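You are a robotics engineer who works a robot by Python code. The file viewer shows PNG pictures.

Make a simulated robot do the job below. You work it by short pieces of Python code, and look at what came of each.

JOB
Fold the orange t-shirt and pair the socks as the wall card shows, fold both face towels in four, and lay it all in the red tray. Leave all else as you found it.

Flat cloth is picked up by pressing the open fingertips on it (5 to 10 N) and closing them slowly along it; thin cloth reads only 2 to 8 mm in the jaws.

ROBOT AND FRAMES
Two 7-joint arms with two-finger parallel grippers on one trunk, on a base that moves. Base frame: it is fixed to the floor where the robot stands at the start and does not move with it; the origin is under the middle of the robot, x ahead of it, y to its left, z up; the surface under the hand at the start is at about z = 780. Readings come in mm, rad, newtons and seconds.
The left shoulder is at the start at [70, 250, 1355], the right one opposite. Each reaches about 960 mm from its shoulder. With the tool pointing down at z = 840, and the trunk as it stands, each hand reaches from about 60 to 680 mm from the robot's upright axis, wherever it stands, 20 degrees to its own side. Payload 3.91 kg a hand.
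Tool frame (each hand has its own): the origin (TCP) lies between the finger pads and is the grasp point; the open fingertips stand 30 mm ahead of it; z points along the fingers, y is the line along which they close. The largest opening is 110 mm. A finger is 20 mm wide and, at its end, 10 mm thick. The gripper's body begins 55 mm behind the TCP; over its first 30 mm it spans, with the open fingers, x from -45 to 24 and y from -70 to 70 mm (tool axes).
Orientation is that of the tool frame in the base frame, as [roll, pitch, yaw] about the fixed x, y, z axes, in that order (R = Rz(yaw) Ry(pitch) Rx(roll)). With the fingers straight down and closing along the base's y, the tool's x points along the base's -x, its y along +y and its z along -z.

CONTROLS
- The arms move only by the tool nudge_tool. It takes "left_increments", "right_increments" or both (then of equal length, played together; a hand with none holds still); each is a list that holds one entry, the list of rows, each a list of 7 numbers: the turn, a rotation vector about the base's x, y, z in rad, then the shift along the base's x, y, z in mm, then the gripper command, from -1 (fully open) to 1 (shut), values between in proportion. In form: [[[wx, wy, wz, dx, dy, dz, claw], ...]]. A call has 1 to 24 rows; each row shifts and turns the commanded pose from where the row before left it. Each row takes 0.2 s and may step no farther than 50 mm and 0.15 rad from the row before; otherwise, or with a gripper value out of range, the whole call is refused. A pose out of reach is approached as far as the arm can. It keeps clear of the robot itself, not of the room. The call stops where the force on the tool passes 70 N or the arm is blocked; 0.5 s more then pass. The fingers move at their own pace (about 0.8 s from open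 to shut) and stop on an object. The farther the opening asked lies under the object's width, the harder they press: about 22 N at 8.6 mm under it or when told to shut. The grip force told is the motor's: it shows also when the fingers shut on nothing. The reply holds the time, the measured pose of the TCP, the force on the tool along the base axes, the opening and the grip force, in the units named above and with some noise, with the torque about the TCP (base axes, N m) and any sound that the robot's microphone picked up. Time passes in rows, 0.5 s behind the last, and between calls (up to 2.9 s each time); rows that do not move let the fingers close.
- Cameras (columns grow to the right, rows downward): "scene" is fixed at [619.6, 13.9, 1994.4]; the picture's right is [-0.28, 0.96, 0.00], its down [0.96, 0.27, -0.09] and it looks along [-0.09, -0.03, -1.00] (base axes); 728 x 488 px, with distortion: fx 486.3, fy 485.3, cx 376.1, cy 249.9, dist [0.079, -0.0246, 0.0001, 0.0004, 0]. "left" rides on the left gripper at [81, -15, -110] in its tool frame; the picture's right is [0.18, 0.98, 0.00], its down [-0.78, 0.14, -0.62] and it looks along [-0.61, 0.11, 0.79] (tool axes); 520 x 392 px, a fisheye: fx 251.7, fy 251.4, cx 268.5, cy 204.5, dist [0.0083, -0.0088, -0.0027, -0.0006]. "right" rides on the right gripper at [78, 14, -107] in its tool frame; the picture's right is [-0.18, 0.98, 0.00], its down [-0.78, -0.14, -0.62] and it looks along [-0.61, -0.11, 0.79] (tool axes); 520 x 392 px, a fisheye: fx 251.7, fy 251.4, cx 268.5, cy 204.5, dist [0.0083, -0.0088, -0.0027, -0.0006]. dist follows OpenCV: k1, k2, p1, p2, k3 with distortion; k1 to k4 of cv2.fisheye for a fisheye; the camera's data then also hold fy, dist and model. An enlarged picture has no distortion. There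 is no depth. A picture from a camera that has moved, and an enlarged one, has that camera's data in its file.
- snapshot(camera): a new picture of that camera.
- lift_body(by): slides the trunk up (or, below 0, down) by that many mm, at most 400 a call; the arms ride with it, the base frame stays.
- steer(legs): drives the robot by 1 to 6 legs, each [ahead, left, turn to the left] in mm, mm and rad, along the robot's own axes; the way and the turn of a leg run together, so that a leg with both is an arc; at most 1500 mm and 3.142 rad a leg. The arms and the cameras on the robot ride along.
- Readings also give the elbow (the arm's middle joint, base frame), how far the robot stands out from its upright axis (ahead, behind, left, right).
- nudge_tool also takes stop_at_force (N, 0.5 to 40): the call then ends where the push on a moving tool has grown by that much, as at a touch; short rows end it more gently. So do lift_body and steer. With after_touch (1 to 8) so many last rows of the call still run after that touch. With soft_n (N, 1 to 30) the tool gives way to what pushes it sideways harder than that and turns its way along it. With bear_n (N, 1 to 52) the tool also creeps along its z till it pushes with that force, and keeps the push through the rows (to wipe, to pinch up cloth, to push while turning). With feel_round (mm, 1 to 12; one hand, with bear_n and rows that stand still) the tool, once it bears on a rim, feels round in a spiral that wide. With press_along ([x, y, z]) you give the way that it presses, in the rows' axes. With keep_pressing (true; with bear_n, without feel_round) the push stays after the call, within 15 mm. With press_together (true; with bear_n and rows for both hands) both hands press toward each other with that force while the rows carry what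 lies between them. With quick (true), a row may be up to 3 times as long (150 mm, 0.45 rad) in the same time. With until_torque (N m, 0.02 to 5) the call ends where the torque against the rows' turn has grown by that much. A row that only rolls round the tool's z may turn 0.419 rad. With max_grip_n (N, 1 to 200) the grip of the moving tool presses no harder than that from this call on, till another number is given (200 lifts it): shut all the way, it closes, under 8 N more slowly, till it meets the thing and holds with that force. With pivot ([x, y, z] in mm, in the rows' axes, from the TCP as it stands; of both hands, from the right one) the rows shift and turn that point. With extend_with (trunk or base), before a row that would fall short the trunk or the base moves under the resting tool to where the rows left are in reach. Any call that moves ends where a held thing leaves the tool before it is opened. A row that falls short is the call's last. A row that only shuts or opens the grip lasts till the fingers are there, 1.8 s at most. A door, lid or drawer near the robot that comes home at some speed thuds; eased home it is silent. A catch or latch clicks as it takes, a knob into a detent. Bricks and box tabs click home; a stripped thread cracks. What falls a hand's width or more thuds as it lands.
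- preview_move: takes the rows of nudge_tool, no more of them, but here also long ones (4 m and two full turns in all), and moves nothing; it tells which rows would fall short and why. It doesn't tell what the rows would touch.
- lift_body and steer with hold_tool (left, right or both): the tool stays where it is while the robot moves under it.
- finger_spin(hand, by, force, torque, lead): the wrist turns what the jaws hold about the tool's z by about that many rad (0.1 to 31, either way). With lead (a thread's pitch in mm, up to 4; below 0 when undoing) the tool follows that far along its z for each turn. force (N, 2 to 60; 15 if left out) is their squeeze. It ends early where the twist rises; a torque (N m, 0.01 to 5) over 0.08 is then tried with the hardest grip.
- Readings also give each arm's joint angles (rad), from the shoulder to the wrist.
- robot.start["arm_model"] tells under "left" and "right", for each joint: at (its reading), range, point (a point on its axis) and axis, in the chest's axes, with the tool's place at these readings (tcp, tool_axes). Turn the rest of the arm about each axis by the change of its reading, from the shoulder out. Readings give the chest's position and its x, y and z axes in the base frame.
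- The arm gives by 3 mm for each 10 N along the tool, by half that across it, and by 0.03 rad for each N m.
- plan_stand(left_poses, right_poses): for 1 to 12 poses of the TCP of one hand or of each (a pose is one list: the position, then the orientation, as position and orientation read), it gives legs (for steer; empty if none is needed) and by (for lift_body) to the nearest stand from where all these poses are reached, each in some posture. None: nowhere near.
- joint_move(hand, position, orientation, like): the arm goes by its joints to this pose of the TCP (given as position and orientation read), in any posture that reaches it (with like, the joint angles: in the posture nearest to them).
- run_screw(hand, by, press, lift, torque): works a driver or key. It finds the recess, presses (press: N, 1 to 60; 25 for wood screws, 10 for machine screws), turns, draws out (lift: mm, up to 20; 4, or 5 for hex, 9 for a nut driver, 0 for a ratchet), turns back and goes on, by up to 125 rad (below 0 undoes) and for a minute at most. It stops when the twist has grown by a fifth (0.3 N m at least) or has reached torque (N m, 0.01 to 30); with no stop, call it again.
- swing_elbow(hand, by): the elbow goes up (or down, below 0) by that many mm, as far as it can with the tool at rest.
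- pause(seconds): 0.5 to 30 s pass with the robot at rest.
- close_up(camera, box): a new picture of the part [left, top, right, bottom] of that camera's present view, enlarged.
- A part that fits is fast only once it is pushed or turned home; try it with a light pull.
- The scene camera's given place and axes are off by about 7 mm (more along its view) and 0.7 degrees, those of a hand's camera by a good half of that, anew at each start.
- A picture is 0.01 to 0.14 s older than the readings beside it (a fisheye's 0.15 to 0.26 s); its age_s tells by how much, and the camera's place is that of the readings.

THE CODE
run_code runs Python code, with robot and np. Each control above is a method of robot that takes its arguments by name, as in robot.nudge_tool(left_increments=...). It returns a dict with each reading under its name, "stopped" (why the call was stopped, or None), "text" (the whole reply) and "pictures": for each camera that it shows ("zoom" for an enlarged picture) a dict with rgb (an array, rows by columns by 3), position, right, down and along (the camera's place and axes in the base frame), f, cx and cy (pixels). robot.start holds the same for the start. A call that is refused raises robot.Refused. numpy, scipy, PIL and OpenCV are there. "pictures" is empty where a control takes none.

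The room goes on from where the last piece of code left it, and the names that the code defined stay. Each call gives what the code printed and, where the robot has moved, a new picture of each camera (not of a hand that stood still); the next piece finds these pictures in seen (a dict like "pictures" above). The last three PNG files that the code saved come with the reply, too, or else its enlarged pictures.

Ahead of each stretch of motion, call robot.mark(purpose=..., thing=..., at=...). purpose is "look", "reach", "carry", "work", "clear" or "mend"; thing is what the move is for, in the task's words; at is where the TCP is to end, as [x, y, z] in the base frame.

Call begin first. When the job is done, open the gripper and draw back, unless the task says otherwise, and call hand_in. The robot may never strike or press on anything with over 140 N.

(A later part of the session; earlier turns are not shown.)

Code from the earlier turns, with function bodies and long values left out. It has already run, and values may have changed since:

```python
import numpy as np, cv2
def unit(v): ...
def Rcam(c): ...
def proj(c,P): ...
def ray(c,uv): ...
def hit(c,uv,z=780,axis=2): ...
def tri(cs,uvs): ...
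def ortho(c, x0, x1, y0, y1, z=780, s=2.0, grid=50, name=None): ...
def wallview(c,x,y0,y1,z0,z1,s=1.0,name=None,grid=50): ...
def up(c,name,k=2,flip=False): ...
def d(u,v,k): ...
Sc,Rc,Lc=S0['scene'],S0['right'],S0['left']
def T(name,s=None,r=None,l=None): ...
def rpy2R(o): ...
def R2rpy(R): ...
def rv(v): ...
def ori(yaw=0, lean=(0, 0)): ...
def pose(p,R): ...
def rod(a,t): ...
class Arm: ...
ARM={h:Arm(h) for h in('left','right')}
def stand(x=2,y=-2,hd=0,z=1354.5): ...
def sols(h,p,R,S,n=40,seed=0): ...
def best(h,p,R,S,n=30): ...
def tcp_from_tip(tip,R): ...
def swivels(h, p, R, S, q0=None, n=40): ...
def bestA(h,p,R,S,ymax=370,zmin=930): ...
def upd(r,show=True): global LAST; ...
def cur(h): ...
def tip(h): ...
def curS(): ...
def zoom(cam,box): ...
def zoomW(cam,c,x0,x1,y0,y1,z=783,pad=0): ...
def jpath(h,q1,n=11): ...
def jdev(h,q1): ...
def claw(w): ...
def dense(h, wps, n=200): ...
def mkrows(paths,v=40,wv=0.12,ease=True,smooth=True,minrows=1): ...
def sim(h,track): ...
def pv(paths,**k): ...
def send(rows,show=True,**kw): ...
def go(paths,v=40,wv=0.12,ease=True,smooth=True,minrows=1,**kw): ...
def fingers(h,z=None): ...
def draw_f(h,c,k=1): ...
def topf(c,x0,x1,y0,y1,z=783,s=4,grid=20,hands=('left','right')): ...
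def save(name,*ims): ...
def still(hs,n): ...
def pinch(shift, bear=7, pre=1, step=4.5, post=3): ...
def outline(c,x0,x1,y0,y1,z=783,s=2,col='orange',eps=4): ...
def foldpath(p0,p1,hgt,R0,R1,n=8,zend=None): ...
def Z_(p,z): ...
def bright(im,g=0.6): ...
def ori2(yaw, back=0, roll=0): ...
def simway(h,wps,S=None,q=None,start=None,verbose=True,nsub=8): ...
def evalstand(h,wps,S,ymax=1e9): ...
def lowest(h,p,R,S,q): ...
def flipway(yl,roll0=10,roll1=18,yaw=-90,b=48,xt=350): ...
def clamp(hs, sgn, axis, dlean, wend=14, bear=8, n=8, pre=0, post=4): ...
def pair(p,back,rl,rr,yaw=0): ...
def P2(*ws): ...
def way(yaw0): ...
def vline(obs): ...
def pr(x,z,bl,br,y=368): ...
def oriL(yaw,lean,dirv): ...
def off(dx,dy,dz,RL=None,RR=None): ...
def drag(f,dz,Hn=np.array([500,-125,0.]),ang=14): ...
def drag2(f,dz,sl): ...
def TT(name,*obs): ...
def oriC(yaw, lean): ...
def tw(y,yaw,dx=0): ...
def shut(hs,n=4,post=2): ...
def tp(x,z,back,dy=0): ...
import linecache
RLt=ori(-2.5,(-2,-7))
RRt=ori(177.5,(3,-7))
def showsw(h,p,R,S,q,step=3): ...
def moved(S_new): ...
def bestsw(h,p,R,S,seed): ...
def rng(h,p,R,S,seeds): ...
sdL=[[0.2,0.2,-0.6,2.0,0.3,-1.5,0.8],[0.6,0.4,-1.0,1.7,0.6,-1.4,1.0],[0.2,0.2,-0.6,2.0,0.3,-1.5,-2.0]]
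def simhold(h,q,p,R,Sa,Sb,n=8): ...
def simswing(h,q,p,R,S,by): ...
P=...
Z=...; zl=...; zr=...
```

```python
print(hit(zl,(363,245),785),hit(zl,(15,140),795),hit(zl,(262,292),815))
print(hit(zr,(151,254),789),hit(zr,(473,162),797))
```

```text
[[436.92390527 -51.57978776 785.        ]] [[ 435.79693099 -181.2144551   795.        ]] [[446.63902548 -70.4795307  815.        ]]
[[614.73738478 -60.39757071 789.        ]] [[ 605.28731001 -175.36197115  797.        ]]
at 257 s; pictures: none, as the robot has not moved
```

```python
robot.mark(purpose='work',thing='purple face towel (even up the second fold)',at=[457,-68,832])
r=go({'left':[([458,-81,805],ori(-2.5,(-2,26)),0)],'right':[([593,-94,806],ori(177.5,(3,25)),0)]},v=8,show=False)
robot.mark(purpose='clear',thing='purple face towel (let go of the edge)',at=[465,-25,870])
P={'left':[([458,-76,807],ori(-2.5,(-2,24)),18),([459,-55,808],ori(-2.5,(-2,14)),24),([460,-28,808],ori(-2.5,(-2,6)),26),([462,-20,842],ori(5,(-2,4)),34)],
   'right':[([593,-88,808],ori(177.5,(3,22)),18),([594,-65,809],ori(177.5,(3,11)),24),([595,-37,809],ori(177.5,(3,2)),26),([597,-45,842],ori(175,(3,-4)),34)]}
if pv(P,v=16,wv=0.1):
    r=go(P,v=16,wv=0.1)
    zl=zoom('left',[100,40,380,250]); zr=zoom('right',[160,40,440,250]); save('a.png',bright(zl['rgb'],.8),bright(zr['rgb'],.8))
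    Z=zoomW('scene',Sc,400,660,-260,0,783); ortho(Z,400,660,-260,0,z=795,s=3,grid=20,name='top.png')
```

```text
rows 8
  sim left elb end [314. 330. 987.] ymax 339.0 zmin 963.0 margin 0.27 err 0.3 q [ 0.62  0.53 -1.    1.97  0.81 -1.73  1.3 ]
  sim right elb end [ 393. -355. 1125.] ymax -279.0 zmin 1117.0 margin 0.21 err 0.2 q [ 1.2   0.   -1.55  1.09  1.31 -1.39 -2.08]
  preview: every row is in reach
t 260.3 stopped None
  left p [460.2 -17.9 871.9] tip [461.3 -20.  842. ] o [-3.07  0.03 -3.05] F [-0.6, -0.3, -0.4] w 32.6 g 0.1 
     elb [313.1, 332.0, 989.1] q [ 0.61  0.54 -1.    1.98  0.81 -1.73  1.31]
  right p [598.4 -47.6 871.7] tip [596.8 -45.4 841.8] o [-3.07  0.06 -0.09] F [0.0, 0.1, -0.1] w 32.6 g 0.0 
     elb [392.0, -360.1, 1125.0] q [ 1.2   0.01 -1.55  1.12  1.32 -1.39 -2.06]
  base [-20.2, -75.7, -0.122] chest [-14.3, -72.9, 1269.0]
   ["left joints allow a turn about the tool's z of: [4.712, -2.094]", "right joints allow a turn about the tool's z of: [5.236, -0.873]", 'stops so far: 1']
at 260 s; pictures: scene, right, left, a.png, top.png
```

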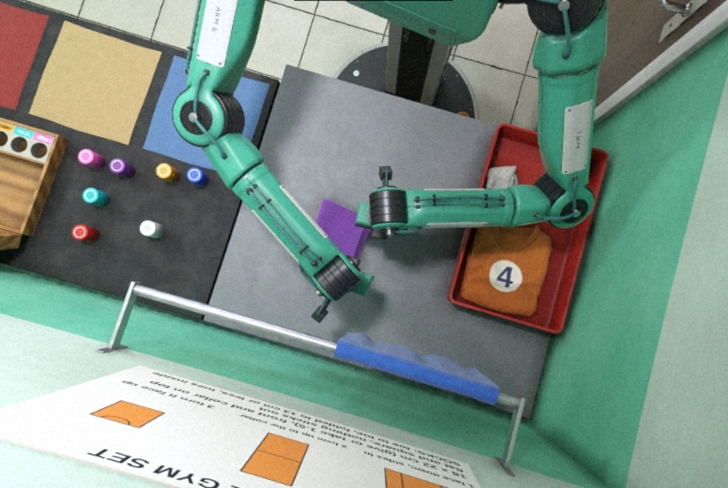

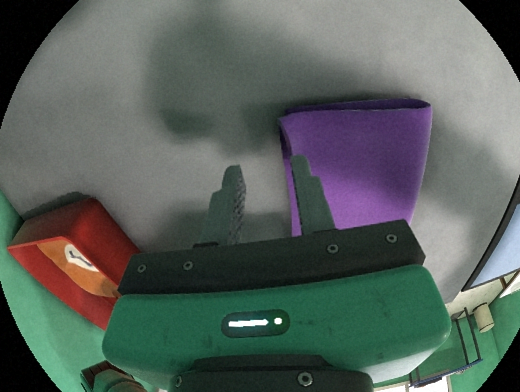

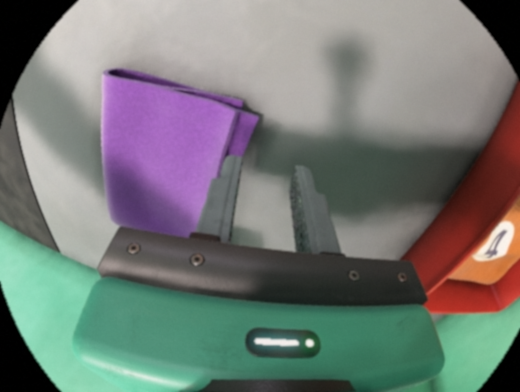

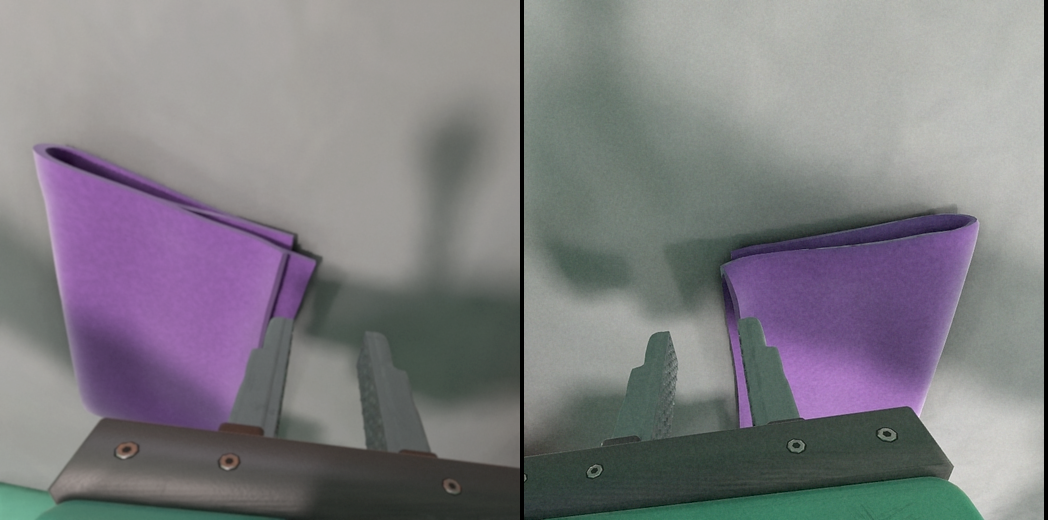

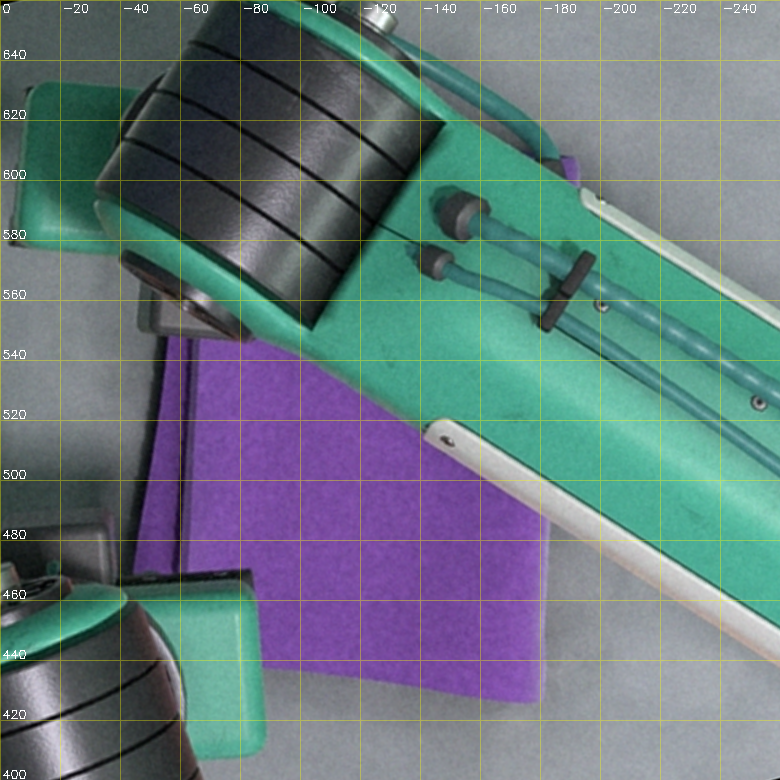

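```python
dv=np.array([0.998,-0.062])
RG=oriL(86.4,13,dv); RG2=oriL(86.4,30,dv)
o=simway('left',[([520,-60,850],oriL(45,8,(1,0.3))),([606,-121,838],RG),([606,-121,787],RG),([592,-120,787],RG2),([500,-105,900],oriL(88,40,dv))])
q=o[-1][0]; p1=np.array([500,-105,900.]); R1=oriL(88,40,dv)
for S_c in [(-20,-75,0.05,1400),(-20,-75,0.1,1400),(-20,-75,0.1,1354)]:
    c0,C0=curS(); c1,C1=stand(*S_c); p2=c1+C1@C0.T@(p1-c0); R2=C1@C0.T@R1; print(S_c,p2.round())
    t=lowest('left',p2,R2,(c1,C1),q); print('  lowest',t[1][3].round(),round(t[2],2))
    for qq in (q,t[0]):
        o=simway('left',[([370,150,1030],oriL(90,50,(1,0))),([190,366,1000],oriL(90,55,(1,0))),([200,366,930],oriL(90,55,(1,0))),([270,366,850],oriL(90,50,(1,0))),([322,366,803],oriL(90,45,(1,0)))],S=(c1,C1),q=qq,start=(p2,R2)); print()
```

```text
left tip [520. -60. 850.] elb [343. 242. 975.] ymax 320 wr [ 549.  -51. 1068.] m 0.11(j6) err 0 q [ 0.67  0.3  -0.85  1.64  0.85 -1.9   1.82]
  left tip [ 606. -121.  838.] elb [ 384.  125. 1011.] ymax 228 wr [ 655. -124. 1052.] m 0.08(j6) err 0 q [ 0.84  0.02 -0.76  1.09  0.71 -1.9   2.32]
  left tip [ 606. -121.  787.] elb [ 376.  120. 1003.] ymax 125 wr [ 655. -124. 1001.] m 0.12(j6) err 0 q [ 0.81  0.01 -0.78  0.98  0.68 -1.79  2.27]
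  left tip [ 592. -120.  787.] elb [ 397.   75. 1042.] ymax 115 wr [ 702. -127.  978.] m 0.12(j6) err 0 q [ 0.93 -0.1  -0.74  0.61  0.8  -1.89  2.15]
  left tip [ 500. -105.  900.] elb [ 424.  186. 1063.] ymax 186 wr [ 641. -114. 1069.] m 0.00(j6) err 0 q [ 1.    0.2  -1.14  1.2   1.55 -2.01  2.67]
(-20, -75, 0.05, 1400) [ 496.  -18. 1033.]
  lowest [ 379.  264. 1212.] 0.06
  left tip [ 370.  150. 1030.] elb [ 293.  424. 1215.] ymax 424 wr [ 539.  150. 1171.] m 0.00(j6) err 0 q [ 0.95  0.66 -1.3   1.65  1.8  -2.01  2.59]
  left tip [ 190.  366. 1000.] elb [ 108.  561. 1301.] ymax 561 wr [ 370.  366. 1126.] m 0.01(j6) err 0 q [ 0.71  1.28 -1.35  1.93  1.68 -1.88  2.21]
  left tip [200. 366. 930.] elb [ 129.  544. 1262.] ymax 559 wr [ 380.  366. 1056.] m 0.14(j6) err 0 q [ 0.66  1.16 -1.39  1.76  1.6  -1.81  2.14]
  left tip [270. 366. 850.] elb [ 175.  504. 1212.] ymax 540 wr [438. 366. 992.] m 0.21(j6) err 0 q [ 0.67  0.96 -1.4   1.45  1.5  -1.74  2.01]
  left tip [322. 366. 803.] elb [ 205.  472. 1186.] ymax 501 wr [477. 366. 959.] m 0.28(j6) err 0 q [ 0.69  0.84 -1.4   1.23  1.44 -1.67  1.92]

  left tip [ 370.  150. 1030.] elb [ 293.  424. 1215.] ymax 424 wr [ 539.  150. 1171.] m 0.00(j6) err 0 q [ 0.95  0.66 -1.3   1.65  1.8  -2.01  2.59]
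  left tip [ 190.  366. 1000.] elb [ 108.  561. 1301.] ymax 561 wr [ 370.  366. 1126.] m 0.01(j6) err 0 q [ 0.71  1.28 -1.35  1.93  1.68 -1.88  2.21]
  left tip [200. 366. 930.] elb [ 129.  544. 1262.] ymax 559 wr [ 380.  366. 1056.] m 0.14(j6) err 0 q [ 0.66  1.16 -1.39  1.76  1.6  -1.81  2.14]
  left tip [270. 366. 850.] elb [ 175.  504. 1212.] ymax 540 wr [438. 366. 992.] m 0.21(j6) err 0 q [ 0.67  0.96 -1.4   1.45  1.5  -1.74  2.01]
  left tip [322. 366. 803.] elb [ 205.  472. 1186.] ymax 501 wr [477. 366. 959.] m 0.28(j6) err 0 q [ 0.69  0.84 -1.4   1.23  1.44 -1.67  1.92]

(-20, -75, 0.1, 1400) [ 493.    8. 1033.]
  lowest [ 361.  284. 1212.] 0.06
  left tip [ 370.  150. 1030.] elb [ 289.  420. 1219.] ymax 420 wr [ 539.  150. 1171.] m 0.00(j6) err 0 q [ 0.99  0.6  -1.35  1.6   1.8  -2.01  2.57]
  left tip [ 190.  366. 1000.] elb [ 100.  559. 1291.] ymax 559 wr [ 370.  366. 1126.] m 0.01(j6) err 0 q [ 0.79  1.21 -1.41  1.91  1.68 -1.91  2.22]
  left tip [200. 366. 930.] elb [ 121.  542. 1255.] ymax 558 wr [ 380.  366. 1056.] m 0.10(j6) err 0 q [ 0.73  1.1  -1.45  1.73  1.6  -1.84  2.14]
  left tip [270. 366. 850.] elb [ 170.  501. 1208.] ymax 538 wr [438. 366. 992.] m 0.18(j6) err 0 q [ 0.74  0.91 -1.46  1.42  1.5  -1.76  2.01]
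  left tip [322. 366. 803.] elb [ 201.  468. 1184.] ymax 497 wr [477. 366. 959.] m 0.26(j6) err 0 q [ 0.75  0.78 -1.45  1.19  1.45 -1.68  1.9 ]

  left tip [ 370.  150. 1030.] elb [ 289.  420. 1219.] ymax 420 wr [ 539.  150. 1171.] m 0.00(j6) err 0 q [ 0.99  0.6  -1.35  1.6   1.81 -2.01  2.57]
  left tip [ 190.  366. 1000.] elb [ 100.  559. 1291.] ymax 559 wr [ 370.  366. 1126.] m 0.01(j6) err 0 q [ 0.79  1.21 -1.41  1.91  1.68 -1.91  2.22]
  left tip [200. 366. 930.] elb [ 122.  542. 1255.] ymax 558 wr [ 380.  366. 1056.] m 0.10(j6) err 0 q [ 0.73  1.1  -1.45  1.73  1.6  -1.84  2.14]
  left tip [270. 366. 850.] elb [ 170.  501. 1208.] ymax 538 wr [438. 366. 992.] m 0.18(j6) err 0 q [ 0.74  0.91 -1.46  1.42  1.5  -1.76  2.01]
  left tip [322. 366. 803.] elb [ 201.  468. 1184.] ymax 497 wr [477. 366. 959.] m 0.26(j6) err 0 q [ 0.75  0.78 -1.45  1.19  1.45 -1.68  1.9 ]

(-20, -75, 0.1, 1354) [493.   8. 987.]
  lowest [ 361.  284. 1166.] 0.06
  left tip [ 370.  150. 1030.] elb [ 299.  431. 1205.] ymax 431 wr [ 539.  150. 1171.] m 0.00(j6) err 0 q [ 1.09  0.63 -1.39  1.66  1.92 -2.01  2.63]
  left tip [ 190.  366. 1000.] elb [  95.  567. 1271.] ymax 567 wr [ 370.  366. 1126.] m 0.00(j6) err 0 q [ 0.9   1.27 -1.45  1.99  1.76 -1.96  2.26]
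  left tip [200. 366. 930.] elb [ 117.  554. 1238.] ymax 566 wr [ 380.  366. 1056.] m 0.06(j6) err 0 q [ 0.83  1.17 -1.49  1.83  1.67 -1.87  2.19]
  left tip [270. 366. 850.] elb [ 167.  519. 1192.] ymax 550 wr [438. 366. 992.] m 0.15(j6) err 0 q [ 0.82  0.98 -1.5   1.54  1.57 -1.79  2.06]
  left tip [322. 366. 803.] elb [ 198.  490. 1168.] ymax 516 wr [477. 366. 959.] m 0.23(j6) err 0 q [ 0.83  0.86 -1.5   1.33  1.51 -1.71  1.97]

  left tip [ 370.  150. 1030.] elb [ 299.  431. 1205.] ymax 431 wr [ 539.  150. 1171.] m 0.00(j6) err 0 q [ 1.09  0.63 -1.39  1.66  1.92 -2.01  2.63]
  left tip [ 190.  366. 1000.] elb [  95.  567. 1271.] ymax 567 wr [ 370.  366. 1126.] m 0.00(j6) err 0 q [ 0.9   1.27 -1.45  1.99  1.76 -1.96  2.26]
  left tip [200. 366. 930.] elb [ 117.  554. 1238.] ymax 566 wr [ 380.  366. 1056.] m 0.06(j6) err 0 q [ 0.83  1.17 -1.5   1.83  1.67 -1.87  2.19]
  left tip [270. 366. 850.] elb [ 167.  519. 1192.] ymax 550 wr [438. 366. 992.] m 0.15(j6) err 0 q [ 0.82  0.98 -1.5   1.54  1.57 -1.79  2.06]
  left tip [322. 366. 803.] elb [ 198.  490. 1168.] ymax 516 wr [477. 366. 959.] m 0.23(j6) err 0 q [ 0.83  0.86 -1.5   1.33  1.51 -1.71  1.97]
at 260 s; pictures: none, as the robot has not moved
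```

```python
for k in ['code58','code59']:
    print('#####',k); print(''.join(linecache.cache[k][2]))
def rng2(h,p,R,S,seeds):
    for sd in seeds:
        s=swivels(h,tcp_from_tip(np.array(p,float),R),R,S,q0=np.array(sd))
        s=[t for t in s if t[2]>0.12]
        if s:
            lo=min(s,key=lambda t:t[1][3,2]); ok=[t for t in s if t[1][3,1]<(300 if t[1][3,0]<-20 else 370)]
            ok.sort(key=lambda t:t[1][3,1])
            return f'low {lo[1][3].round()} m{lo[2]:.2f} ok: '+(' | '.join(f'{t[1][3].round()} m{t[2]:.2f}' for t in (ok[0],ok[-1])) if ok else '-')
    return 'none'
sd90=[[0.0,0.2,-0.4,2.0,0.3,-1.5,1.5],[0.5,0.4,-0.8,1.7,0.6,-1.4,2.0]]
for st_ in [(-20,-75,-0.12,1400),(-20,-75,0.05,1400),(-20,-75,0.05,1490)]:
    S=stand(*st_); print(st_)
    for nm,p,R,sd in [('a touch',[340,366,950],oriL(90,30,(-1,0)),sd90),('a end',[182,366,803],oriL(90,30,(-1,0)),sd90),
                   ('b touch',[250,425,905],ori(0,(0,-20)),sdL),('b end',[250,325,803],ori(0,(0,-30)),sdL),
                   ('e touch',[190,366,950],oriL(90,0,(1,0)),sd90),('e end',[322,366,803],oriL(90,15,(1,0)),sd90)]:
        print('  ',nm,rng2('left',p,R,S,sd))
```

```text
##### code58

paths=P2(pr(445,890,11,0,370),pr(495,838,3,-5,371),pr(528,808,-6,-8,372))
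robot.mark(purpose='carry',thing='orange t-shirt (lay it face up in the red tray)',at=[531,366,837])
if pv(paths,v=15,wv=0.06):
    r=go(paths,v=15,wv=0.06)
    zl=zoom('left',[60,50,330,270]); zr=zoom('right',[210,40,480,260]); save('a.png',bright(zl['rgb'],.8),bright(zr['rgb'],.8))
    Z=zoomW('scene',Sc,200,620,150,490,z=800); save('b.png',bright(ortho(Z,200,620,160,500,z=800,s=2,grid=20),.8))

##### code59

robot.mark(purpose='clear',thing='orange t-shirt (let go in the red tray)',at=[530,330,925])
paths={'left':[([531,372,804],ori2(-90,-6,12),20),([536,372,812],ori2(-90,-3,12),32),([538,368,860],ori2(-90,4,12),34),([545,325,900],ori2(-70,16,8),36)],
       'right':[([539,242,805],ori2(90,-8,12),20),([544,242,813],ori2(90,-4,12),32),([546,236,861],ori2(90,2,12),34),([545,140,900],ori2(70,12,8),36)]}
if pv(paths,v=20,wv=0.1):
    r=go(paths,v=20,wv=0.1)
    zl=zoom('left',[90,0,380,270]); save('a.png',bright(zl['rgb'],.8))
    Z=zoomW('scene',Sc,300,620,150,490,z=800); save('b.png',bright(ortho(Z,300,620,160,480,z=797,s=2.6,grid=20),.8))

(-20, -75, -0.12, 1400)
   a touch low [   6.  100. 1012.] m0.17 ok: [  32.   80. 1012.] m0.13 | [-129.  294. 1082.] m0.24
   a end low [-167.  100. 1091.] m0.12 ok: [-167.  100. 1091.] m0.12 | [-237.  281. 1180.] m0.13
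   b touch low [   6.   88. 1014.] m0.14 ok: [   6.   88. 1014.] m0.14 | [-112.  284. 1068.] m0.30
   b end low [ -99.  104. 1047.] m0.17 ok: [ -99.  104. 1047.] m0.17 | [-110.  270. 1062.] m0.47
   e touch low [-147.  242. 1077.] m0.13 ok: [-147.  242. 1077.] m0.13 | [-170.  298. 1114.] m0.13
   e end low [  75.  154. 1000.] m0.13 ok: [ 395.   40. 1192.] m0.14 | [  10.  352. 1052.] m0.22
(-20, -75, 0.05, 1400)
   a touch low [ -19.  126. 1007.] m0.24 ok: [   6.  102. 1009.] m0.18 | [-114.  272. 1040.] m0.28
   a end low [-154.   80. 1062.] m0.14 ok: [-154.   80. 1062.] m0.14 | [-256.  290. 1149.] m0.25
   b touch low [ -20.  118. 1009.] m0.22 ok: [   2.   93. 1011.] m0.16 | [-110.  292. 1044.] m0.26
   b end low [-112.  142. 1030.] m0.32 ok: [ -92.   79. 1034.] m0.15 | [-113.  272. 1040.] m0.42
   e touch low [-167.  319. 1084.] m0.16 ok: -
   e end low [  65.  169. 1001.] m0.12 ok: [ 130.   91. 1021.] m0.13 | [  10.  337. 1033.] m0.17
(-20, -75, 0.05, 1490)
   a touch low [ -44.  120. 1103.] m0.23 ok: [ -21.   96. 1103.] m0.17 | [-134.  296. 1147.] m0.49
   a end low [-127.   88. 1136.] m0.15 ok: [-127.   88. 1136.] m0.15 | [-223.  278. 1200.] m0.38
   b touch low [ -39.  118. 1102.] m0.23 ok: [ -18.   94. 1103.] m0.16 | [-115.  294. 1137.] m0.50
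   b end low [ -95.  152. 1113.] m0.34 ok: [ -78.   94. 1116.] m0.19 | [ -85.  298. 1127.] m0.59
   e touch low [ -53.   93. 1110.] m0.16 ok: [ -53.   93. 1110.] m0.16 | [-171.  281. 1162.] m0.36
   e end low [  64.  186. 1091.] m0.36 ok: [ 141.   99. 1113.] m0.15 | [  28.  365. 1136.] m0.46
at 260 s; pictures: none, as the robot has not moved
```

```python
RG=ori(-3.7,(0,-13)); RG2=ori(-3.7,(0,-30))
o=simway('left',[([490,-100,850],ori(0,(0,-4))),([518,-173,838],RG),([518,-173,787],RG),([519,-158,787],RG2),([500,-120,860],ori(-3,(0,-32)))])
q=o[-1][0]; p1=np.array([500,-120,860.]); R1=ori(-3,(0,-32))
for S_c in [(-20,-75,0.03,1420),(-20,-75,0.1,1420),(-20,-75,0.1,1470)]:
    c0,C0=curS(); c1,C1=stand(*S_c); p2=c1+C1@C0.T@(p1-c0); R2=C1@C0.T@R1; print(S_c,p2.round())
    t=lowest('left',p2,R2,(c1,C1),q); print('  lowest',t[1][3].round(),round(t[2],2))
    for qq in (t[0],):
        o=simway('left',[([370,160,990],ori(0,(-10,-32))),([250,380,975],ori(0,(0,-32))),([250,420,895],ori(0,(0,-32))),([250,370,835],ori(0,(0,-32))),([250,312,803],ori(0,(0,-35)))],S=(c1,C1),q=qq,start=(p2,R2)); print()
```

```text
left tip [ 490. -100.  850.] elb [369. 227. 997.] ymax 318 wr [ 490. -115. 1070.] m 0.14(j6) err 0 q [ 0.78  0.28 -1.11  1.71  0.8  -1.87  1.27]
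  left tip [ 518. -173.  838.] elb [ 394.  125. 1023.] ymax 215 wr [ 518. -222. 1052.] m 0.10(j6) err 0 q [ 0.89  0.04 -1.21  1.36  0.76 -1.9   1.19]
  left tip [ 518. -173.  787.] elb [ 382.  122. 1009.] ymax 125 wr [ 518. -222. 1001.] m 0.12(j6) err 0 q [ 0.85  0.03 -1.25  1.27  0.72 -1.8   1.16]
  left tip [ 519. -158.  787.] elb [ 386.   75. 1027.] ymax 117 wr [ 519. -268.  978.] m 0.04(j6) err 0 q [ 0.91 -0.09 -1.35  1.07  0.69 -1.97  1.15]
  left tip [ 500. -120.  860.] elb [ 441.  126. 1099.] ymax 126 wr [ 500. -237. 1047.] m 0.00(j6) err 0 q [ 1.13  0.05 -1.58  1.36  1.08 -2.01  1.4 ]
(-20, -75, 0.03, 1420) [ 500.  -43. 1013.]
  lowest [ 413.  190. 1273.] 0.06
  left tip [370. 160. 990.] elb [ 343.  399. 1279.] ymax 399 wr [ 334.   44. 1173.] m 0.06(j6) err 0 q [ 1.16  0.6  -1.9   2.14  0.83 -1.88  1.64]
  left tip [250. 380. 975.] elb [ 149.  559. 1360.] ymax 559 wr [ 250.  263. 1162.] m 0.15(j6) err 0 q [ 1.18  1.27 -2.13  2.32  0.61 -1.58  1.33]
  left tip [250. 420. 895.] elb [ 157.  553. 1339.] ymax 559 wr [ 250.  304. 1082.] m 0.21(j4) err 0 q [ 1.08  1.23 -2.18  2.1   0.52 -1.38  1.34]
  left tip [250. 370. 835.] elb [ 210.  514. 1282.] ymax 549 wr [ 250.  253. 1022.] m 0.39(j3) err 0 q [ 0.96  1.01 -2.17  1.98  0.52 -1.39  1.49]
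  left tip [250. 312. 803.] elb [ 247.  463. 1229.] ymax 508 wr [250. 186. 983.] m 0.40(j3) err 0 q [ 0.88  0.81 -2.14  1.89  0.56 -1.5   1.59]

(-20, -75, 0.1, 1420) [ 496.   -6. 1013.]
  lowest [ 393.  220. 1273.] 0.06
  left tip [370. 160. 990.] elb [ 327.  399. 1278.] ymax 399 wr [ 334.   44. 1173.] m 0.06(j6) err 0 q [ 1.17  0.53 -1.9   2.09  0.83 -1.88  1.6 ]
  left tip [250. 380. 975.] elb [ 138.  560. 1353.] ymax 560 wr [ 250.  263. 1162.] m 0.15(j6) err 0 q [ 1.22  1.19 -2.12  2.29  0.65 -1.6   1.3 ]
  left tip [250. 420. 895.] elb [ 141.  554. 1332.] ymax 560 wr [ 250.  304. 1082.] m 0.24(j4) err 0 q [ 1.11  1.15 -2.17  2.08  0.55 -1.4   1.29]
  left tip [250. 370. 835.] elb [ 190.  516. 1276.] ymax 550 wr [ 250.  253. 1022.] m 0.39(j3) err 0 q [ 0.99  0.95 -2.16  1.95  0.54 -1.41  1.43]
  left tip [250. 312. 803.] elb [ 227.  466. 1225.] ymax 510 wr [250. 186. 983.] m 0.41(j3) err 0 q [ 0.9   0.76 -2.14  1.86  0.56 -1.52  1.54]

(-20, -75, 0.1, 1470) [ 496.   -6. 1063.]
  lowest [ 393.  220. 1323.] 0.06
  left tip [370. 160. 990.] elb [ 323.  390. 1306.] ymax 390 wr [ 334.   44. 1173.] m 0.07(j6) err 0 q [ 1.12  0.5  -1.96  2.    0.76 -1.8   1.6 ]
  left tip [250. 380. 975.] elb [ 161.  548. 1382.] ymax 548 wr [ 250.  263. 1162.] m 0.23(j6) err 0 q [ 1.16  1.1  -2.17  2.18  0.6  -1.52  1.36]
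  left tip [250. 420. 895.] elb [ 165.  538. 1356.] ymax 547 wr [ 250.  304. 1082.] m 0.36(j4) err 0 q [ 1.05  1.06 -2.2   1.95  0.53 -1.32  1.36]
  left tip [250. 370. 835.] elb [ 204.  495. 1299.] ymax 533 wr [ 250.  253. 1022.] m 0.36(j3) err 0 q [ 0.93  0.86 -2.18  1.81  0.53 -1.33  1.47]
  left tip [250. 312. 803.] elb [ 231.  443. 1249.] ymax 489 wr [250. 186. 983.] m 0.39(j3) err 0 q [ 0.85  0.68 -2.16  1.7   0.56 -1.42  1.55]
at 260 s; pictures: none, as the robot has not moved
```

```python
RG=ori(-3.7,(0,-13)); RG2=ori(-3.7,(0,-28))
o=simway('left',[([490,-100,850],ori(0,(0,-4))),([518,-173,838],RG),([518,-173,787],RG),([519,-158,787],RG2),([470,-110,850],ori(-3,(-10,-14)))])
q=o[-1][0]; p1=np.array([470,-110,850.]); R1=ori(-3,(-10,-14))
for S_c in [(-20,-75,0.05,1400),(-20,-75,0.05,1460)]:
    c0,C0=curS(); c1,C1=stand(*S_c); p2=c1+C1@C0.T@(p1-c0); R2=C1@C0.T@R1; print(S_c,p2.round())
    t=lowest('left',p2,R2,(c1,C1),q); print('  lowest',t[1][3].round(),round(t[2],2))
    for bk in (-10,-22):
        o=simway('left',[([370,170,960],ori(0,(bk,-15))),([250,370,950],ori(0,(bk/2,-20))),([250,420,895],ori(0,(0,-25))),([250,370,835],ori(0,(0,-30))),([250,312,803],ori(0,(0,-35)))],S=(c1,C1),q=t[0],start=(p2,R2)); print()
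```

```text
left tip [ 490. -100.  850.] elb [369. 227. 997.] ymax 318 wr [ 490. -115. 1070.] m 0.14(j6) err 0 q [ 0.78  0.28 -1.11  1.71  0.8  -1.87  1.27]
  left tip [ 518. -173.  838.] elb [ 394.  125. 1023.] ymax 215 wr [ 518. -222. 1052.] m 0.10(j6) err 0 q [ 0.89  0.04 -1.21  1.36  0.76 -1.9   1.19]
  left tip [ 518. -173.  787.] elb [ 382.  122. 1009.] ymax 125 wr [ 518. -222. 1001.] m 0.12(j6) err 0 q [ 0.85  0.03 -1.25  1.27  0.72 -1.8   1.16]
  left tip [ 519. -158.  787.] elb [ 387.   82. 1025.] ymax 117 wr [ 519. -261.  981.] m 0.06(j6) err 0 q [ 0.9  -0.07 -1.34  1.1   0.69 -1.95  1.15]
  left tip [ 470. -110.  850.] elb [ 380.  200. 1004.] ymax 200 wr [ 432. -163. 1060.] m 0.03(j6) err 0 q [ 0.82  0.22 -1.28  1.75  0.64 -1.98  1.35]
(-20, -75, 0.05, 1400) [468. -28. 983.]
  lowest [ 340.  269. 1156.] 0.07
  left tip [370. 170. 960.] elb [ 224.  467. 1194.] ymax 467 wr [ 332.  113. 1169.] m 0.08(j6) err 0 q [ 0.76  0.81 -1.41  2.21  0.64 -1.75  1.3 ]
  left tip [250. 370. 950.] elb [  64.  574. 1334.] ymax 574 wr [ 231.  295. 1156.] m 0.16(j4) err 0 q [ 0.61  1.41 -1.49  2.35  0.55 -1.38  1.15]
  left tip [250. 420. 895.] elb [  74.  569. 1314.] ymax 573 wr [ 250.  327. 1094.] m 0.18(j4) err 0 q [ 0.58  1.36 -1.53  2.15  0.55 -1.35  1.09]
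  left tip [250. 370. 835.] elb [ 115.  535. 1234.] ymax 566 wr [ 250.  260. 1026.] m 0.37(j4) err 0 q [ 0.53  1.12 -1.58  2.04  0.43 -1.5   1.22]
  left tip [250. 312. 803.] elb [ 146.  488. 1170.] ymax 530 wr [250. 186. 983.] m 0.33(j6) err 0 q [ 0.5   0.91 -1.61  1.94  0.37 -1.68  1.31]

  left tip [370. 170. 960.] elb [ 215.  475. 1198.] ymax 475 wr [ 289.  115. 1157.] m 0.08(j6) err 0 q [ 0.76  0.85 -1.53  2.28  0.37 -1.69  1.4 ]
  left tip [250. 370. 950.] elb [  59.  575. 1343.] ymax 575 wr [ 209.  295. 1153.] m 0.12(j4) err 0 q [ 0.66  1.44 -1.61  2.38  0.4  -1.32  1.24]
  left tip [250. 420. 895.] elb [  80.  569. 1318.] ymax 575 wr [ 250.  327. 1095.] m 0.16(j4) err 0 q [ 0.67  1.36 -1.62  2.15  0.56 -1.34  1.1 ]
  left tip [250. 370. 835.] elb [ 126.  535. 1240.] ymax 566 wr [ 250.  260. 1026.] m 0.37(j4) err 0 q [ 0.6   1.12 -1.67  2.04  0.45 -1.49  1.25]
  left tip [250. 312. 803.] elb [ 160.  488. 1178.] ymax 530 wr [250. 186. 983.] m 0.35(j6) err 0 q [ 0.57  0.9  -1.69  1.94  0.4  -1.66  1.35]

(-20, -75, 0.05, 1460) [ 468.  -28. 1043.]
  lowest [ 340.  269. 1216.] 0.07
  left tip [370. 170. 960.] elb [ 217.  459. 1237.] ymax 459 wr [ 332.  113. 1169.] m 0.09(j6) err 0 q [ 0.71  0.79 -1.48  2.09  0.55 -1.63  1.3 ]
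  left tip [250. 370. 950.] elb [  81.  565. 1361.] ymax 565 wr [ 231.  295. 1156.] m 0.29(j4) err 0 q [ 0.58  1.32 -1.57  2.22  0.46 -1.31  1.2 ]
  left tip [250. 420. 895.] elb [  93.  557. 1339.] ymax 564 wr [ 250.  327. 1094.] m 0.32(j4) err 0 q [ 0.56  1.25 -1.59  2.    0.49 -1.28  1.13]
  left tip [250. 370. 835.] elb [ 127.  516. 1264.] ymax 553 wr [ 250.  260. 1026.] m 0.52(j4) err 0 q [ 0.51  1.03 -1.63  1.87  0.39 -1.41  1.25]
  left tip [250. 312. 803.] elb [ 152.  466. 1206.] ymax 511 wr [250. 186. 983.] m 0.44(j6) err 0 q [ 0.48  0.82 -1.65  1.76  0.35 -1.56  1.32]

  left tip [370. 170. 960.] elb [ 208.  466. 1240.] ymax 466 wr [ 289.  115. 1157.] m 0.10(j6) err 0 q [ 0.7   0.82 -1.59  2.15  0.28 -1.58  1.42]
  left tip [250. 370. 950.] elb [  79.  567. 1369.] ymax 567 wr [ 209.  295. 1153.] m 0.26(j4) err 0 q [ 0.62  1.34 -1.68  2.24  0.31 -1.26  1.31]
  left tip [250. 420. 895.] elb [ 101.  557. 1344.] ymax 566 wr [ 250.  327. 1095.] m 0.30(j4) err 0 q [ 0.64  1.25 -1.68  2.    0.5  -1.26  1.15]
  left tip [250. 370. 835.] elb [ 140.  516. 1270.] ymax 553 wr [ 250.  260. 1026.] m 0.52(j4) err 0 q [ 0.58  1.02 -1.72  1.87  0.41 -1.39  1.28]
  left tip [250. 312. 803.] elb [ 167.  465. 1212.] ymax 511 wr [250. 186. 983.] m 0.46(j6) err 0 q [ 0.54  0.82 -1.73  1.76  0.38 -1.55  1.36]
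at 260 s; pictures: none, as the robot has not moved
```

```python
for bk,zt in ((-25,1420),(-25,1470),(-35,1420)):
    p1=np.array([440,-70,905.]); R1=ori(-3,(bk,-8))
    o=simway('left',[([490,-100,850],ori(0,(0,-4))),([518,-173,787],RG),([519,-158,787],RG2),([490,-125,840],ori(-3,(-10,-18))),(p1,R1)],verbose=False); q=o[-1][0]
    print('lift',o[-1][1][3].round(),[round(t[3],2) for t in o])
    q,Pq,e=simhold('left',q,p1,R1,(-20,-75,-0.123,1270),(-20,-75,-0.123,zt))
    c0,C0=stand(-20,-75,-0.123,zt); S_c=(-20,-75,0.05,zt); c1,C1=stand(*S_c); p2=c1+C1@C0.T@(p1-c0); R2=C1@C0.T@R1; print(bk,S_c,p2.round())
    t=lowest('left',p2,R2,(c1,C1),q); print('  from',(ARM['left'].fk(q)[2]@C1.T+c1)[3].round(),'lowest',t[1][3].round(),round(t[2],2))
    o=simway('left',[([350,170,960],ori(0,(bk,-15))),([250,370,950],ori(0,(bk/2,-20))),([250,420,895],ori(0,(0,-25))),([250,370,835],ori(0,(0,-30))),([250,312,803],ori(0,(0,-35)))],S=(c1,C1),q=t[0],start=(p2,R2)); print()
```

```text
lift [ 375.  259. 1013.] [np.float64(0.14), np.float64(0.14), np.float64(0.06), np.float64(0.02), np.float64(0.0)]
-25 (-20, -75, 0.05, 1420) [432.   9. 905.]
  from [ 268.  325. 1129.] lowest [  43.  161. 1020.] 0.38
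  left tip [350. 170. 960.] elb [ -45.  300. 1047.] ymax 300 wr [ 258.  115. 1152.] m 0.22(j4) err 0 q [-0.25  0.34 -0.47  2.29 -0.26 -1.65  0.46]
  left tip [250. 370. 950.] elb [-144.  425. 1159.] ymax 425 wr [ 203.  295. 1152.] m 0.15(j4) err 0 q [-0.64  0.69  0.04  2.34  0.15 -1.53  0.39]
  left tip [250. 420. 895.] elb [-102.  433. 1142.] ymax 433 wr [ 250.  327. 1095.] m 0.20(j4) err 0 q [-0.49  0.71 -0.05  2.1   0.18 -1.63  0.33]
  left tip [250. 370. 835.] elb [ -88.  390. 1103.] ymax 428 wr [ 250.  260. 1026.] m 0.38(j6) err 0 q [-0.4   0.58 -0.26  1.98 -0.08 -1.62  0.42]
  left tip [250. 312. 803.] elb [ -73.  344. 1072.] ymax 385 wr [250. 186. 983.] m 0.34(j6) err 0 q [-0.33  0.46 -0.43  1.88 -0.29 -1.67  0.49]

lift [ 375.  259. 1013.] [np.float64(0.14), np.float64(0.14), np.float64(0.06), np.float64(0.02), np.float64(0.0)]
-25 (-20, -75, 0.05, 1470) [432.   9. 905.]
  from [ 257.  318. 1167.] lowest [  49.  183. 1070.] 0.44
  left tip [350. 170. 960.] elb [ -41.  329. 1107.] ymax 329 wr [ 258.  115. 1152.] m 0.34(j4) err 0 q [-0.24  0.42 -0.55  2.18 -0.24 -1.54  0.6 ]
  left tip [250. 370. 950.] elb [-117.  463. 1232.] ymax 463 wr [ 203.  295. 1152.] m 0.27(j4) err 0 q [-0.6   0.82 -0.15  2.22  0.13 -1.39  0.59]
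  left tip [250. 420. 895.] elb [ -77.  460. 1207.] ymax 463 wr [ 250.  327. 1095.] m 0.32(j4) err 0 q [-0.43  0.81 -0.24  1.98  0.2  -1.5   0.48]
  left tip [250. 370. 835.] elb [ -63.  408. 1157.] ymax 453 wr [ 250.  260. 1026.] m 0.49(j6) err 0 q [-0.33  0.64 -0.42  1.83 -0.04 -1.52  0.55]
  left tip [250. 312. 803.] elb [ -48.  357. 1121.] ymax 402 wr [250. 186. 983.] m 0.42(j6) err 0 q [-0.26  0.5  -0.55  1.72 -0.24 -1.58  0.62]

lift [ 377.  260. 1015.] [np.float64(0.14), np.float64(0.14), np.float64(0.06), np.float64(0.02), np.float64(0.0)]
-35 (-20, -75, 0.05, 1420) [432.   9. 905.]
  from [ 271.  324. 1130.] lowest [  27.  186. 1020.] 0.45
  left tip [350. 170. 960.] elb [ -63.  340. 1067.] ymax 340 wr [ 225.  117. 1133.] m 0.21(j4) err 0 q [-0.3   0.45 -0.55  2.31 -0.37 -1.47  0.63]
  left tip [250. 370. 950.] elb [-128.  482. 1214.] ymax 482 wr [ 185.  296. 1147.] m 0.14(j4) err 0 q [-0.71  0.89 -0.05  2.36  0.13 -1.38  0.64]
  left tip [250. 420. 895.] elb [ -75.  482. 1182.] ymax 485 wr [ 250.  327. 1095.] m 0.18(j4) err 0 q [-0.46  0.89 -0.19  2.1   0.28 -1.59  0.52]
  left tip [250. 370. 835.] elb [ -62.  433. 1126.] ymax 477 wr [ 250.  260. 1026.] m 0.38(j6) err 0 q [-0.34  0.72 -0.41  1.98  0.02 -1.62  0.57]
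  left tip [250. 312. 803.] elb [ -47.  383. 1085.] ymax 427 wr [250. 186. 983.] m 0.30(j6) err 0 q [-0.26  0.57 -0.56  1.88 -0.18 -1.7   0.63]
at 260 s; pictures: none, as the robot has not moved
```

```python
import itertools
res=[]
for zt,hd,bk,ly in itertools.product((1370,1420),(-0.123,0.05),(-12,-22),(-25,-42)):
    p1=np.array([440,-70,905.]); R1=ori(-3,(bk,-8))
    o=simway('left',[([490,-100,850],ori(0,(0,-4))),([518,-173,787],RG),([519,-158,787],RG2),([490,-125,840],ori(-3,(-8,-15))),(p1,R1)],verbose=False,nsub=4); q=o[-1][0]
    q,Pq,e=simhold('left',q,p1,R1,(-20,-75,-0.123,1270),(-20,-75,-0.123,zt),4)
    c0,C0=stand(-20,-75,-0.123,zt); S_c=(-20,-75,hd,zt); c1,C1=stand(*S_c); p2=c1+C1@C0.T@(p1-c0); R2=C1@C0.T@R1
    t=lowest('left',p2,R2,(c1,C1),q)
    o=simway('left',[([350,170,950],ori(0,(bk/2,ly*0.7))),([250,380,945],ori(0,(0,ly))),([250,420,895],ori(0,(0,ly))),([250,312,803],ori(0,(0,-35)))],S=(c1,C1),q=t[0],start=(p2,R2),verbose=False,nsub=5)
    print(zt,hd,bk,ly,'low',t[1][3].round(),round(t[2],2),'ymax',round(max(x[2] for x in o)),'m',[round(float(x[3]),2) for x in o],o[1][1][3].round(),o[2][1][3].round())
```

```text
1370 -0.123 -12 -25 low [135. 123. 976.] 0.07 ymax 231 m [0.0, 0.01, 0.12, 0.26] [ -90.  224. 1012.] [-100.  231. 1017.]
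1370 -0.123 -12 -42 low [135. 123. 976.] 0.07 ymax 264 m [0.0, 0.02, 0.15, 0.29] [-111.  254. 1029.] [-120.  264. 1036.]
1370 -0.123 -22 -25 low [107. 137. 972.] 0.22 ymax 319 m [0.0, 0.0, 0.12, 0.26] [-107.  317. 1049.] [-119.  319. 1057.]
1370 -0.123 -22 -42 low [107. 137. 972.] 0.22 ymax 316 m [0.0, 0.0, 0.15, 0.29] [-107.  309. 1045.] [-118.  316. 1055.]
1370 0.05 -12 -25 low [ 98. 146. 976.] 0.07 ymax 227 m [0.0, 0.0, 0.11, 0.31] [-79. 219. 989.] [-93. 227. 994.]
1370 0.05 -12 -42 low [ 98. 146. 976.] 0.07 ymax 264 m [0.0, 0.01, 0.17, 0.32] [-104.  252. 1002.] [-117.  264. 1010.]
1370 0.05 -22 -25 low [ 69. 156. 972.] 0.22 ymax 284 m [0.0, 0.0, 0.08, 0.27] [ -93.  278. 1004.] [-109.  284. 1011.]
1370 0.05 -22 -42 low [ 69. 156. 972.] 0.22 ymax 307 m [0.0, 0.0, 0.11, 0.27] [-102.  297. 1013.] [-117.  307. 1023.]
1420 -0.123 -12 -25 low [ 115.  125. 1024.] 0.21 ymax 402 m [0.01, 0.04, 0.23, 0.39] [-103.  400. 1150.] [-108.  402. 1156.]
1420 -0.123 -12 -42 low [ 115.  125. 1024.] 0.21 ymax 351 m [0.0, 0.02, 0.23, 0.37] [-104.  343. 1111.] [-108.  351. 1118.]
1420 -0.123 -22 -25 low [  89.  141. 1021.] 0.36 ymax 406 m [0.11, 0.12, 0.23, 0.39] [-102.  404. 1153.] [-107.  406. 1158.]
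1420 -0.123 -22 -42 low [  89.  141. 1021.] 0.36 ymax 416 m [0.0, 0.01, 0.16, 0.32] [ -74.  410. 1141.] [ -80.  416. 1150.]
1420 0.05 -12 -25 low [  79.  145. 1024.] 0.21 ymax 393 m [0.0, 0.01, 0.22, 0.36] [-105.  387. 1108.] [-114.  393. 1116.]
1420 0.05 -12 -42 low [  79.  145. 1024.] 0.21 ymax 346 m [0.0, 0.01, 0.17, 0.33] [-105.  336. 1079.] [-112.  346. 1087.]
1420 0.05 -22 -25 low [  51.  156. 1021.] 0.36 ymax 392 m [0.09, 0.09, 0.22, 0.36] [-105.  387. 1108.] [-114.  392. 1116.]
1420 0.05 -22 -42 low [  51.  156. 1021.] 0.36 ymax 401 m [0.01, 0.01, 0.12, 0.27] [ -84.  393. 1103.] [ -94.  401. 1113.]
at 260 s; pictures: none, as the robot has not moved
```

```python
RG=ori(-3.7,(0,-13))
P={'left':[([470,-35,846],ori(3,(-2,2)),40),([495,-100,848],ori(0,(0,-4)),46),([519,-172,836],RG,48)],
   'right':[([598,-190,862],ori(162,(-2,-6)),36),([565,-335,912],ori(140,(-14,-10)),40),([525,-415,948],ori(118,(-28,-10)),42)]}
robot.mark(purpose='reach',thing='purple face towel (its crease, to carry it)',at=[519,-179,865])
if pv(P,v=34,wv=0.11):
    r=go(P,v=34,wv=0.11)
    zl=zoom('left',[130,30,410,260]); save('a.png',bright(zl['rgb'],.8),bright(topf(zl,410,600,-240,-30,795,2.7,20,['left']),.8))
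    Z=zoomW('scene',Sc,400,660,-260,0,783); ortho(Z,400,660,-260,0,z=795,s=3,grid=20,name='top.png')
```

```text
rows 14
  sim left elb end [ 394.  126. 1022.] ymax 331.0 zmin 988.0 margin 0.11 err 0.3 q [ 0.89  0.04 -1.21  1.35  0.76 -1.9   1.19]
  sim right elb end [ 148. -697. 1181.] ymax -356.0 zmin 1125.0 margin 0.41 err 0.1 q [ 1.07  1.12 -1.33  2.03  1.03 -1.01 -1.19]
  preview: every row is in reach
t 264.3 stopped None
  left p [ 519.  -179.8  865.4] tip [ 519.  -173.1  836.2] o [ 2.92 -0.02  3.08] F [-0.2, -0.2, -0.8] w 48.6 g 0.2 
     elb [409.2, 134.8, 1041.9] q [ 0.96  0.07 -1.3   1.38  0.87 -1.85  1.25]
  right p [ 511.  -420.6  974.1] tip [ 524.8 -415.5  948. ] o [-2.63 -0.07 -1.09] F [-1.3, -0.4, -0.4] w 41.7 g 0.1 
     elb [147.0, -699.0, 1181.8] q [ 1.07  1.12 -1.33  2.05  1.03 -1.02 -1.19]
  base [-20.2, -75.7, -0.124] chest [-15.1, -75.8, 1269.0]
   ["left joints allow a turn about the tool's z of: [4.363, -1.92]", "right joints allow a turn about the tool's z of: [5.411, -1.92]", 'stops so far: 1']
at 264 s; pictures: scene, right, left, a.png, top.png
```

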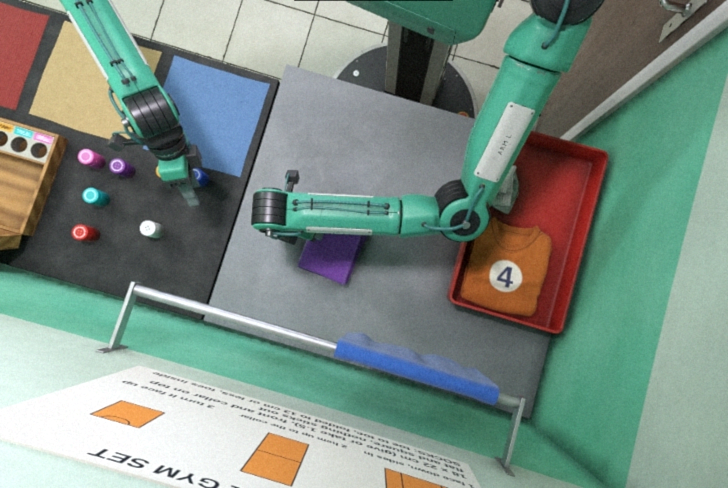

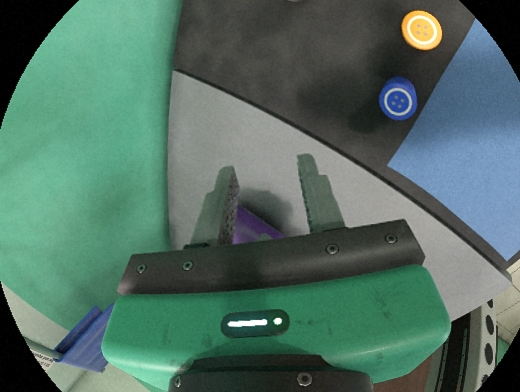

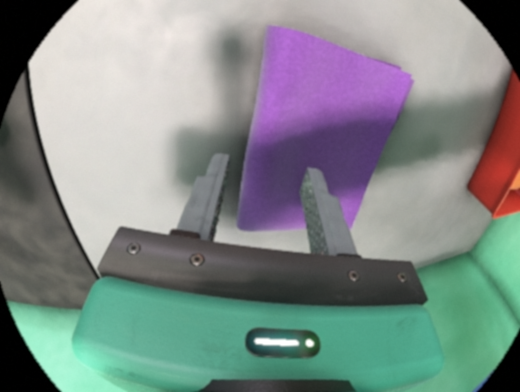

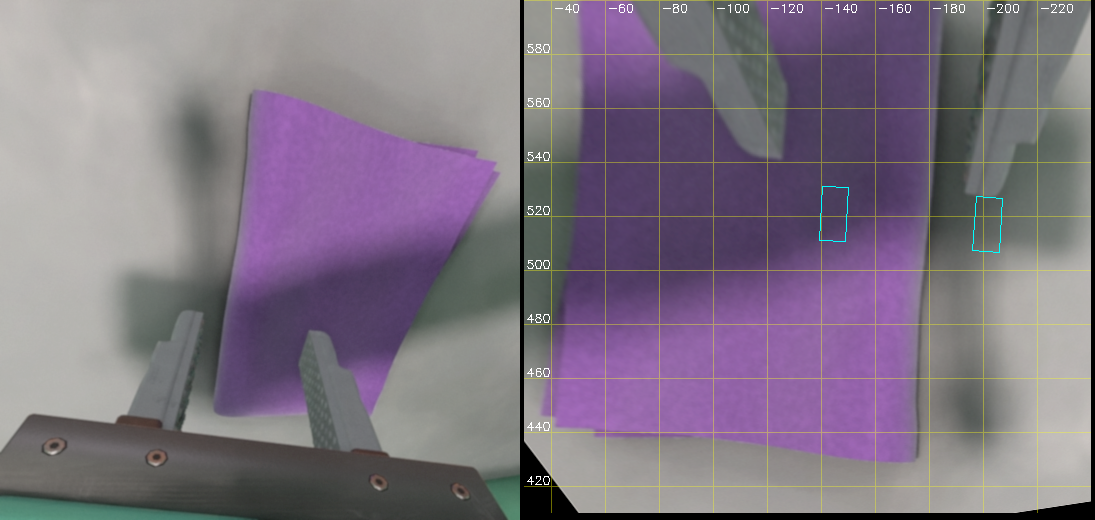

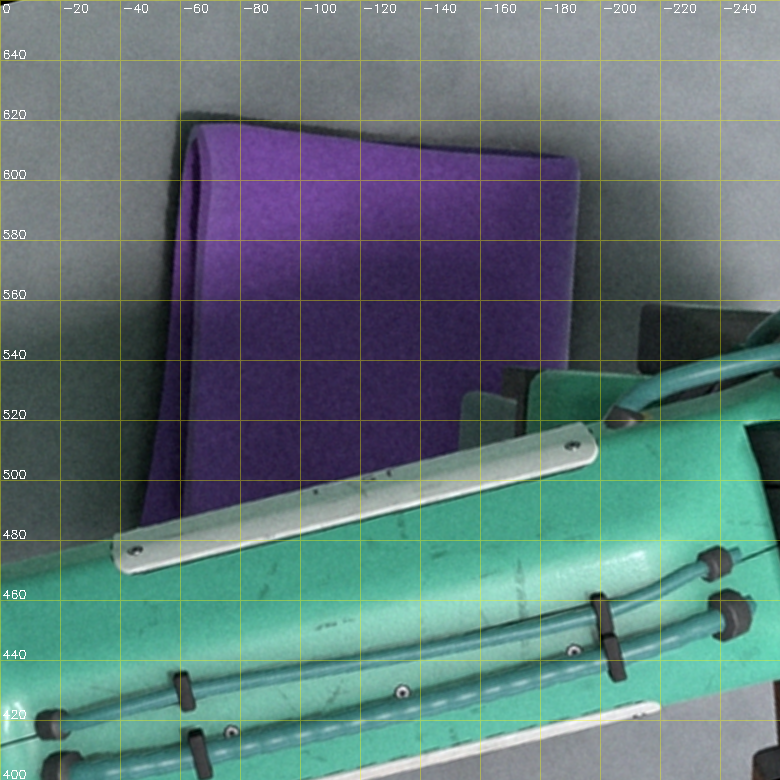

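```python
robot.mark(purpose='reach',thing='purple face towel (its crease, to carry it)',at=[523,-176,817])
r=go({'left':[([523,-169.5,797],RG,48)]},v=13,show=False)
r=send(still(['left'],7),bear_n=8)
zl=zoom('left',[170,70,370,250]); save('a.png',bright(zl['rgb'],.8))
```

```text
t 267.2 stopped None
  left p [ 522.7 -173.7  815.8] tip [ 522.7 -167.1  786.5] o [ 2.92 -0.01  3.08] F [-1.2, -1.0, 8.2] w 48.3 g 0.0 
     elb [397.1, 135.1, 1026.2] q [ 0.91  0.07 -1.33  1.29  0.82 -1.75  1.2 ]
  right p [ 511.  -420.3  974.1] tip [ 524.9 -415.2  948. ] o [-2.63 -0.07 -1.09] F [-1.1, -0.2, -0.5] w 41.7 g 0.1 
     elb [148.1, -699.0, 1180.9] q [ 1.07  1.12 -1.33  2.04  1.03 -1.02 -1.19]
  base [-20.2, -75.7, -0.124] chest [-16.0, -75.7, 1269.2]
   ['left_mean force: [-0.4, -0.85, 3.66]', 'right_mean force: [-1.28, -0.31, -0.47]', "left joints allow a turn about the tool's z of: [4.363, -2.269]", 'stops so far: 1']
at 267 s; pictures: scene, left, a.png
```

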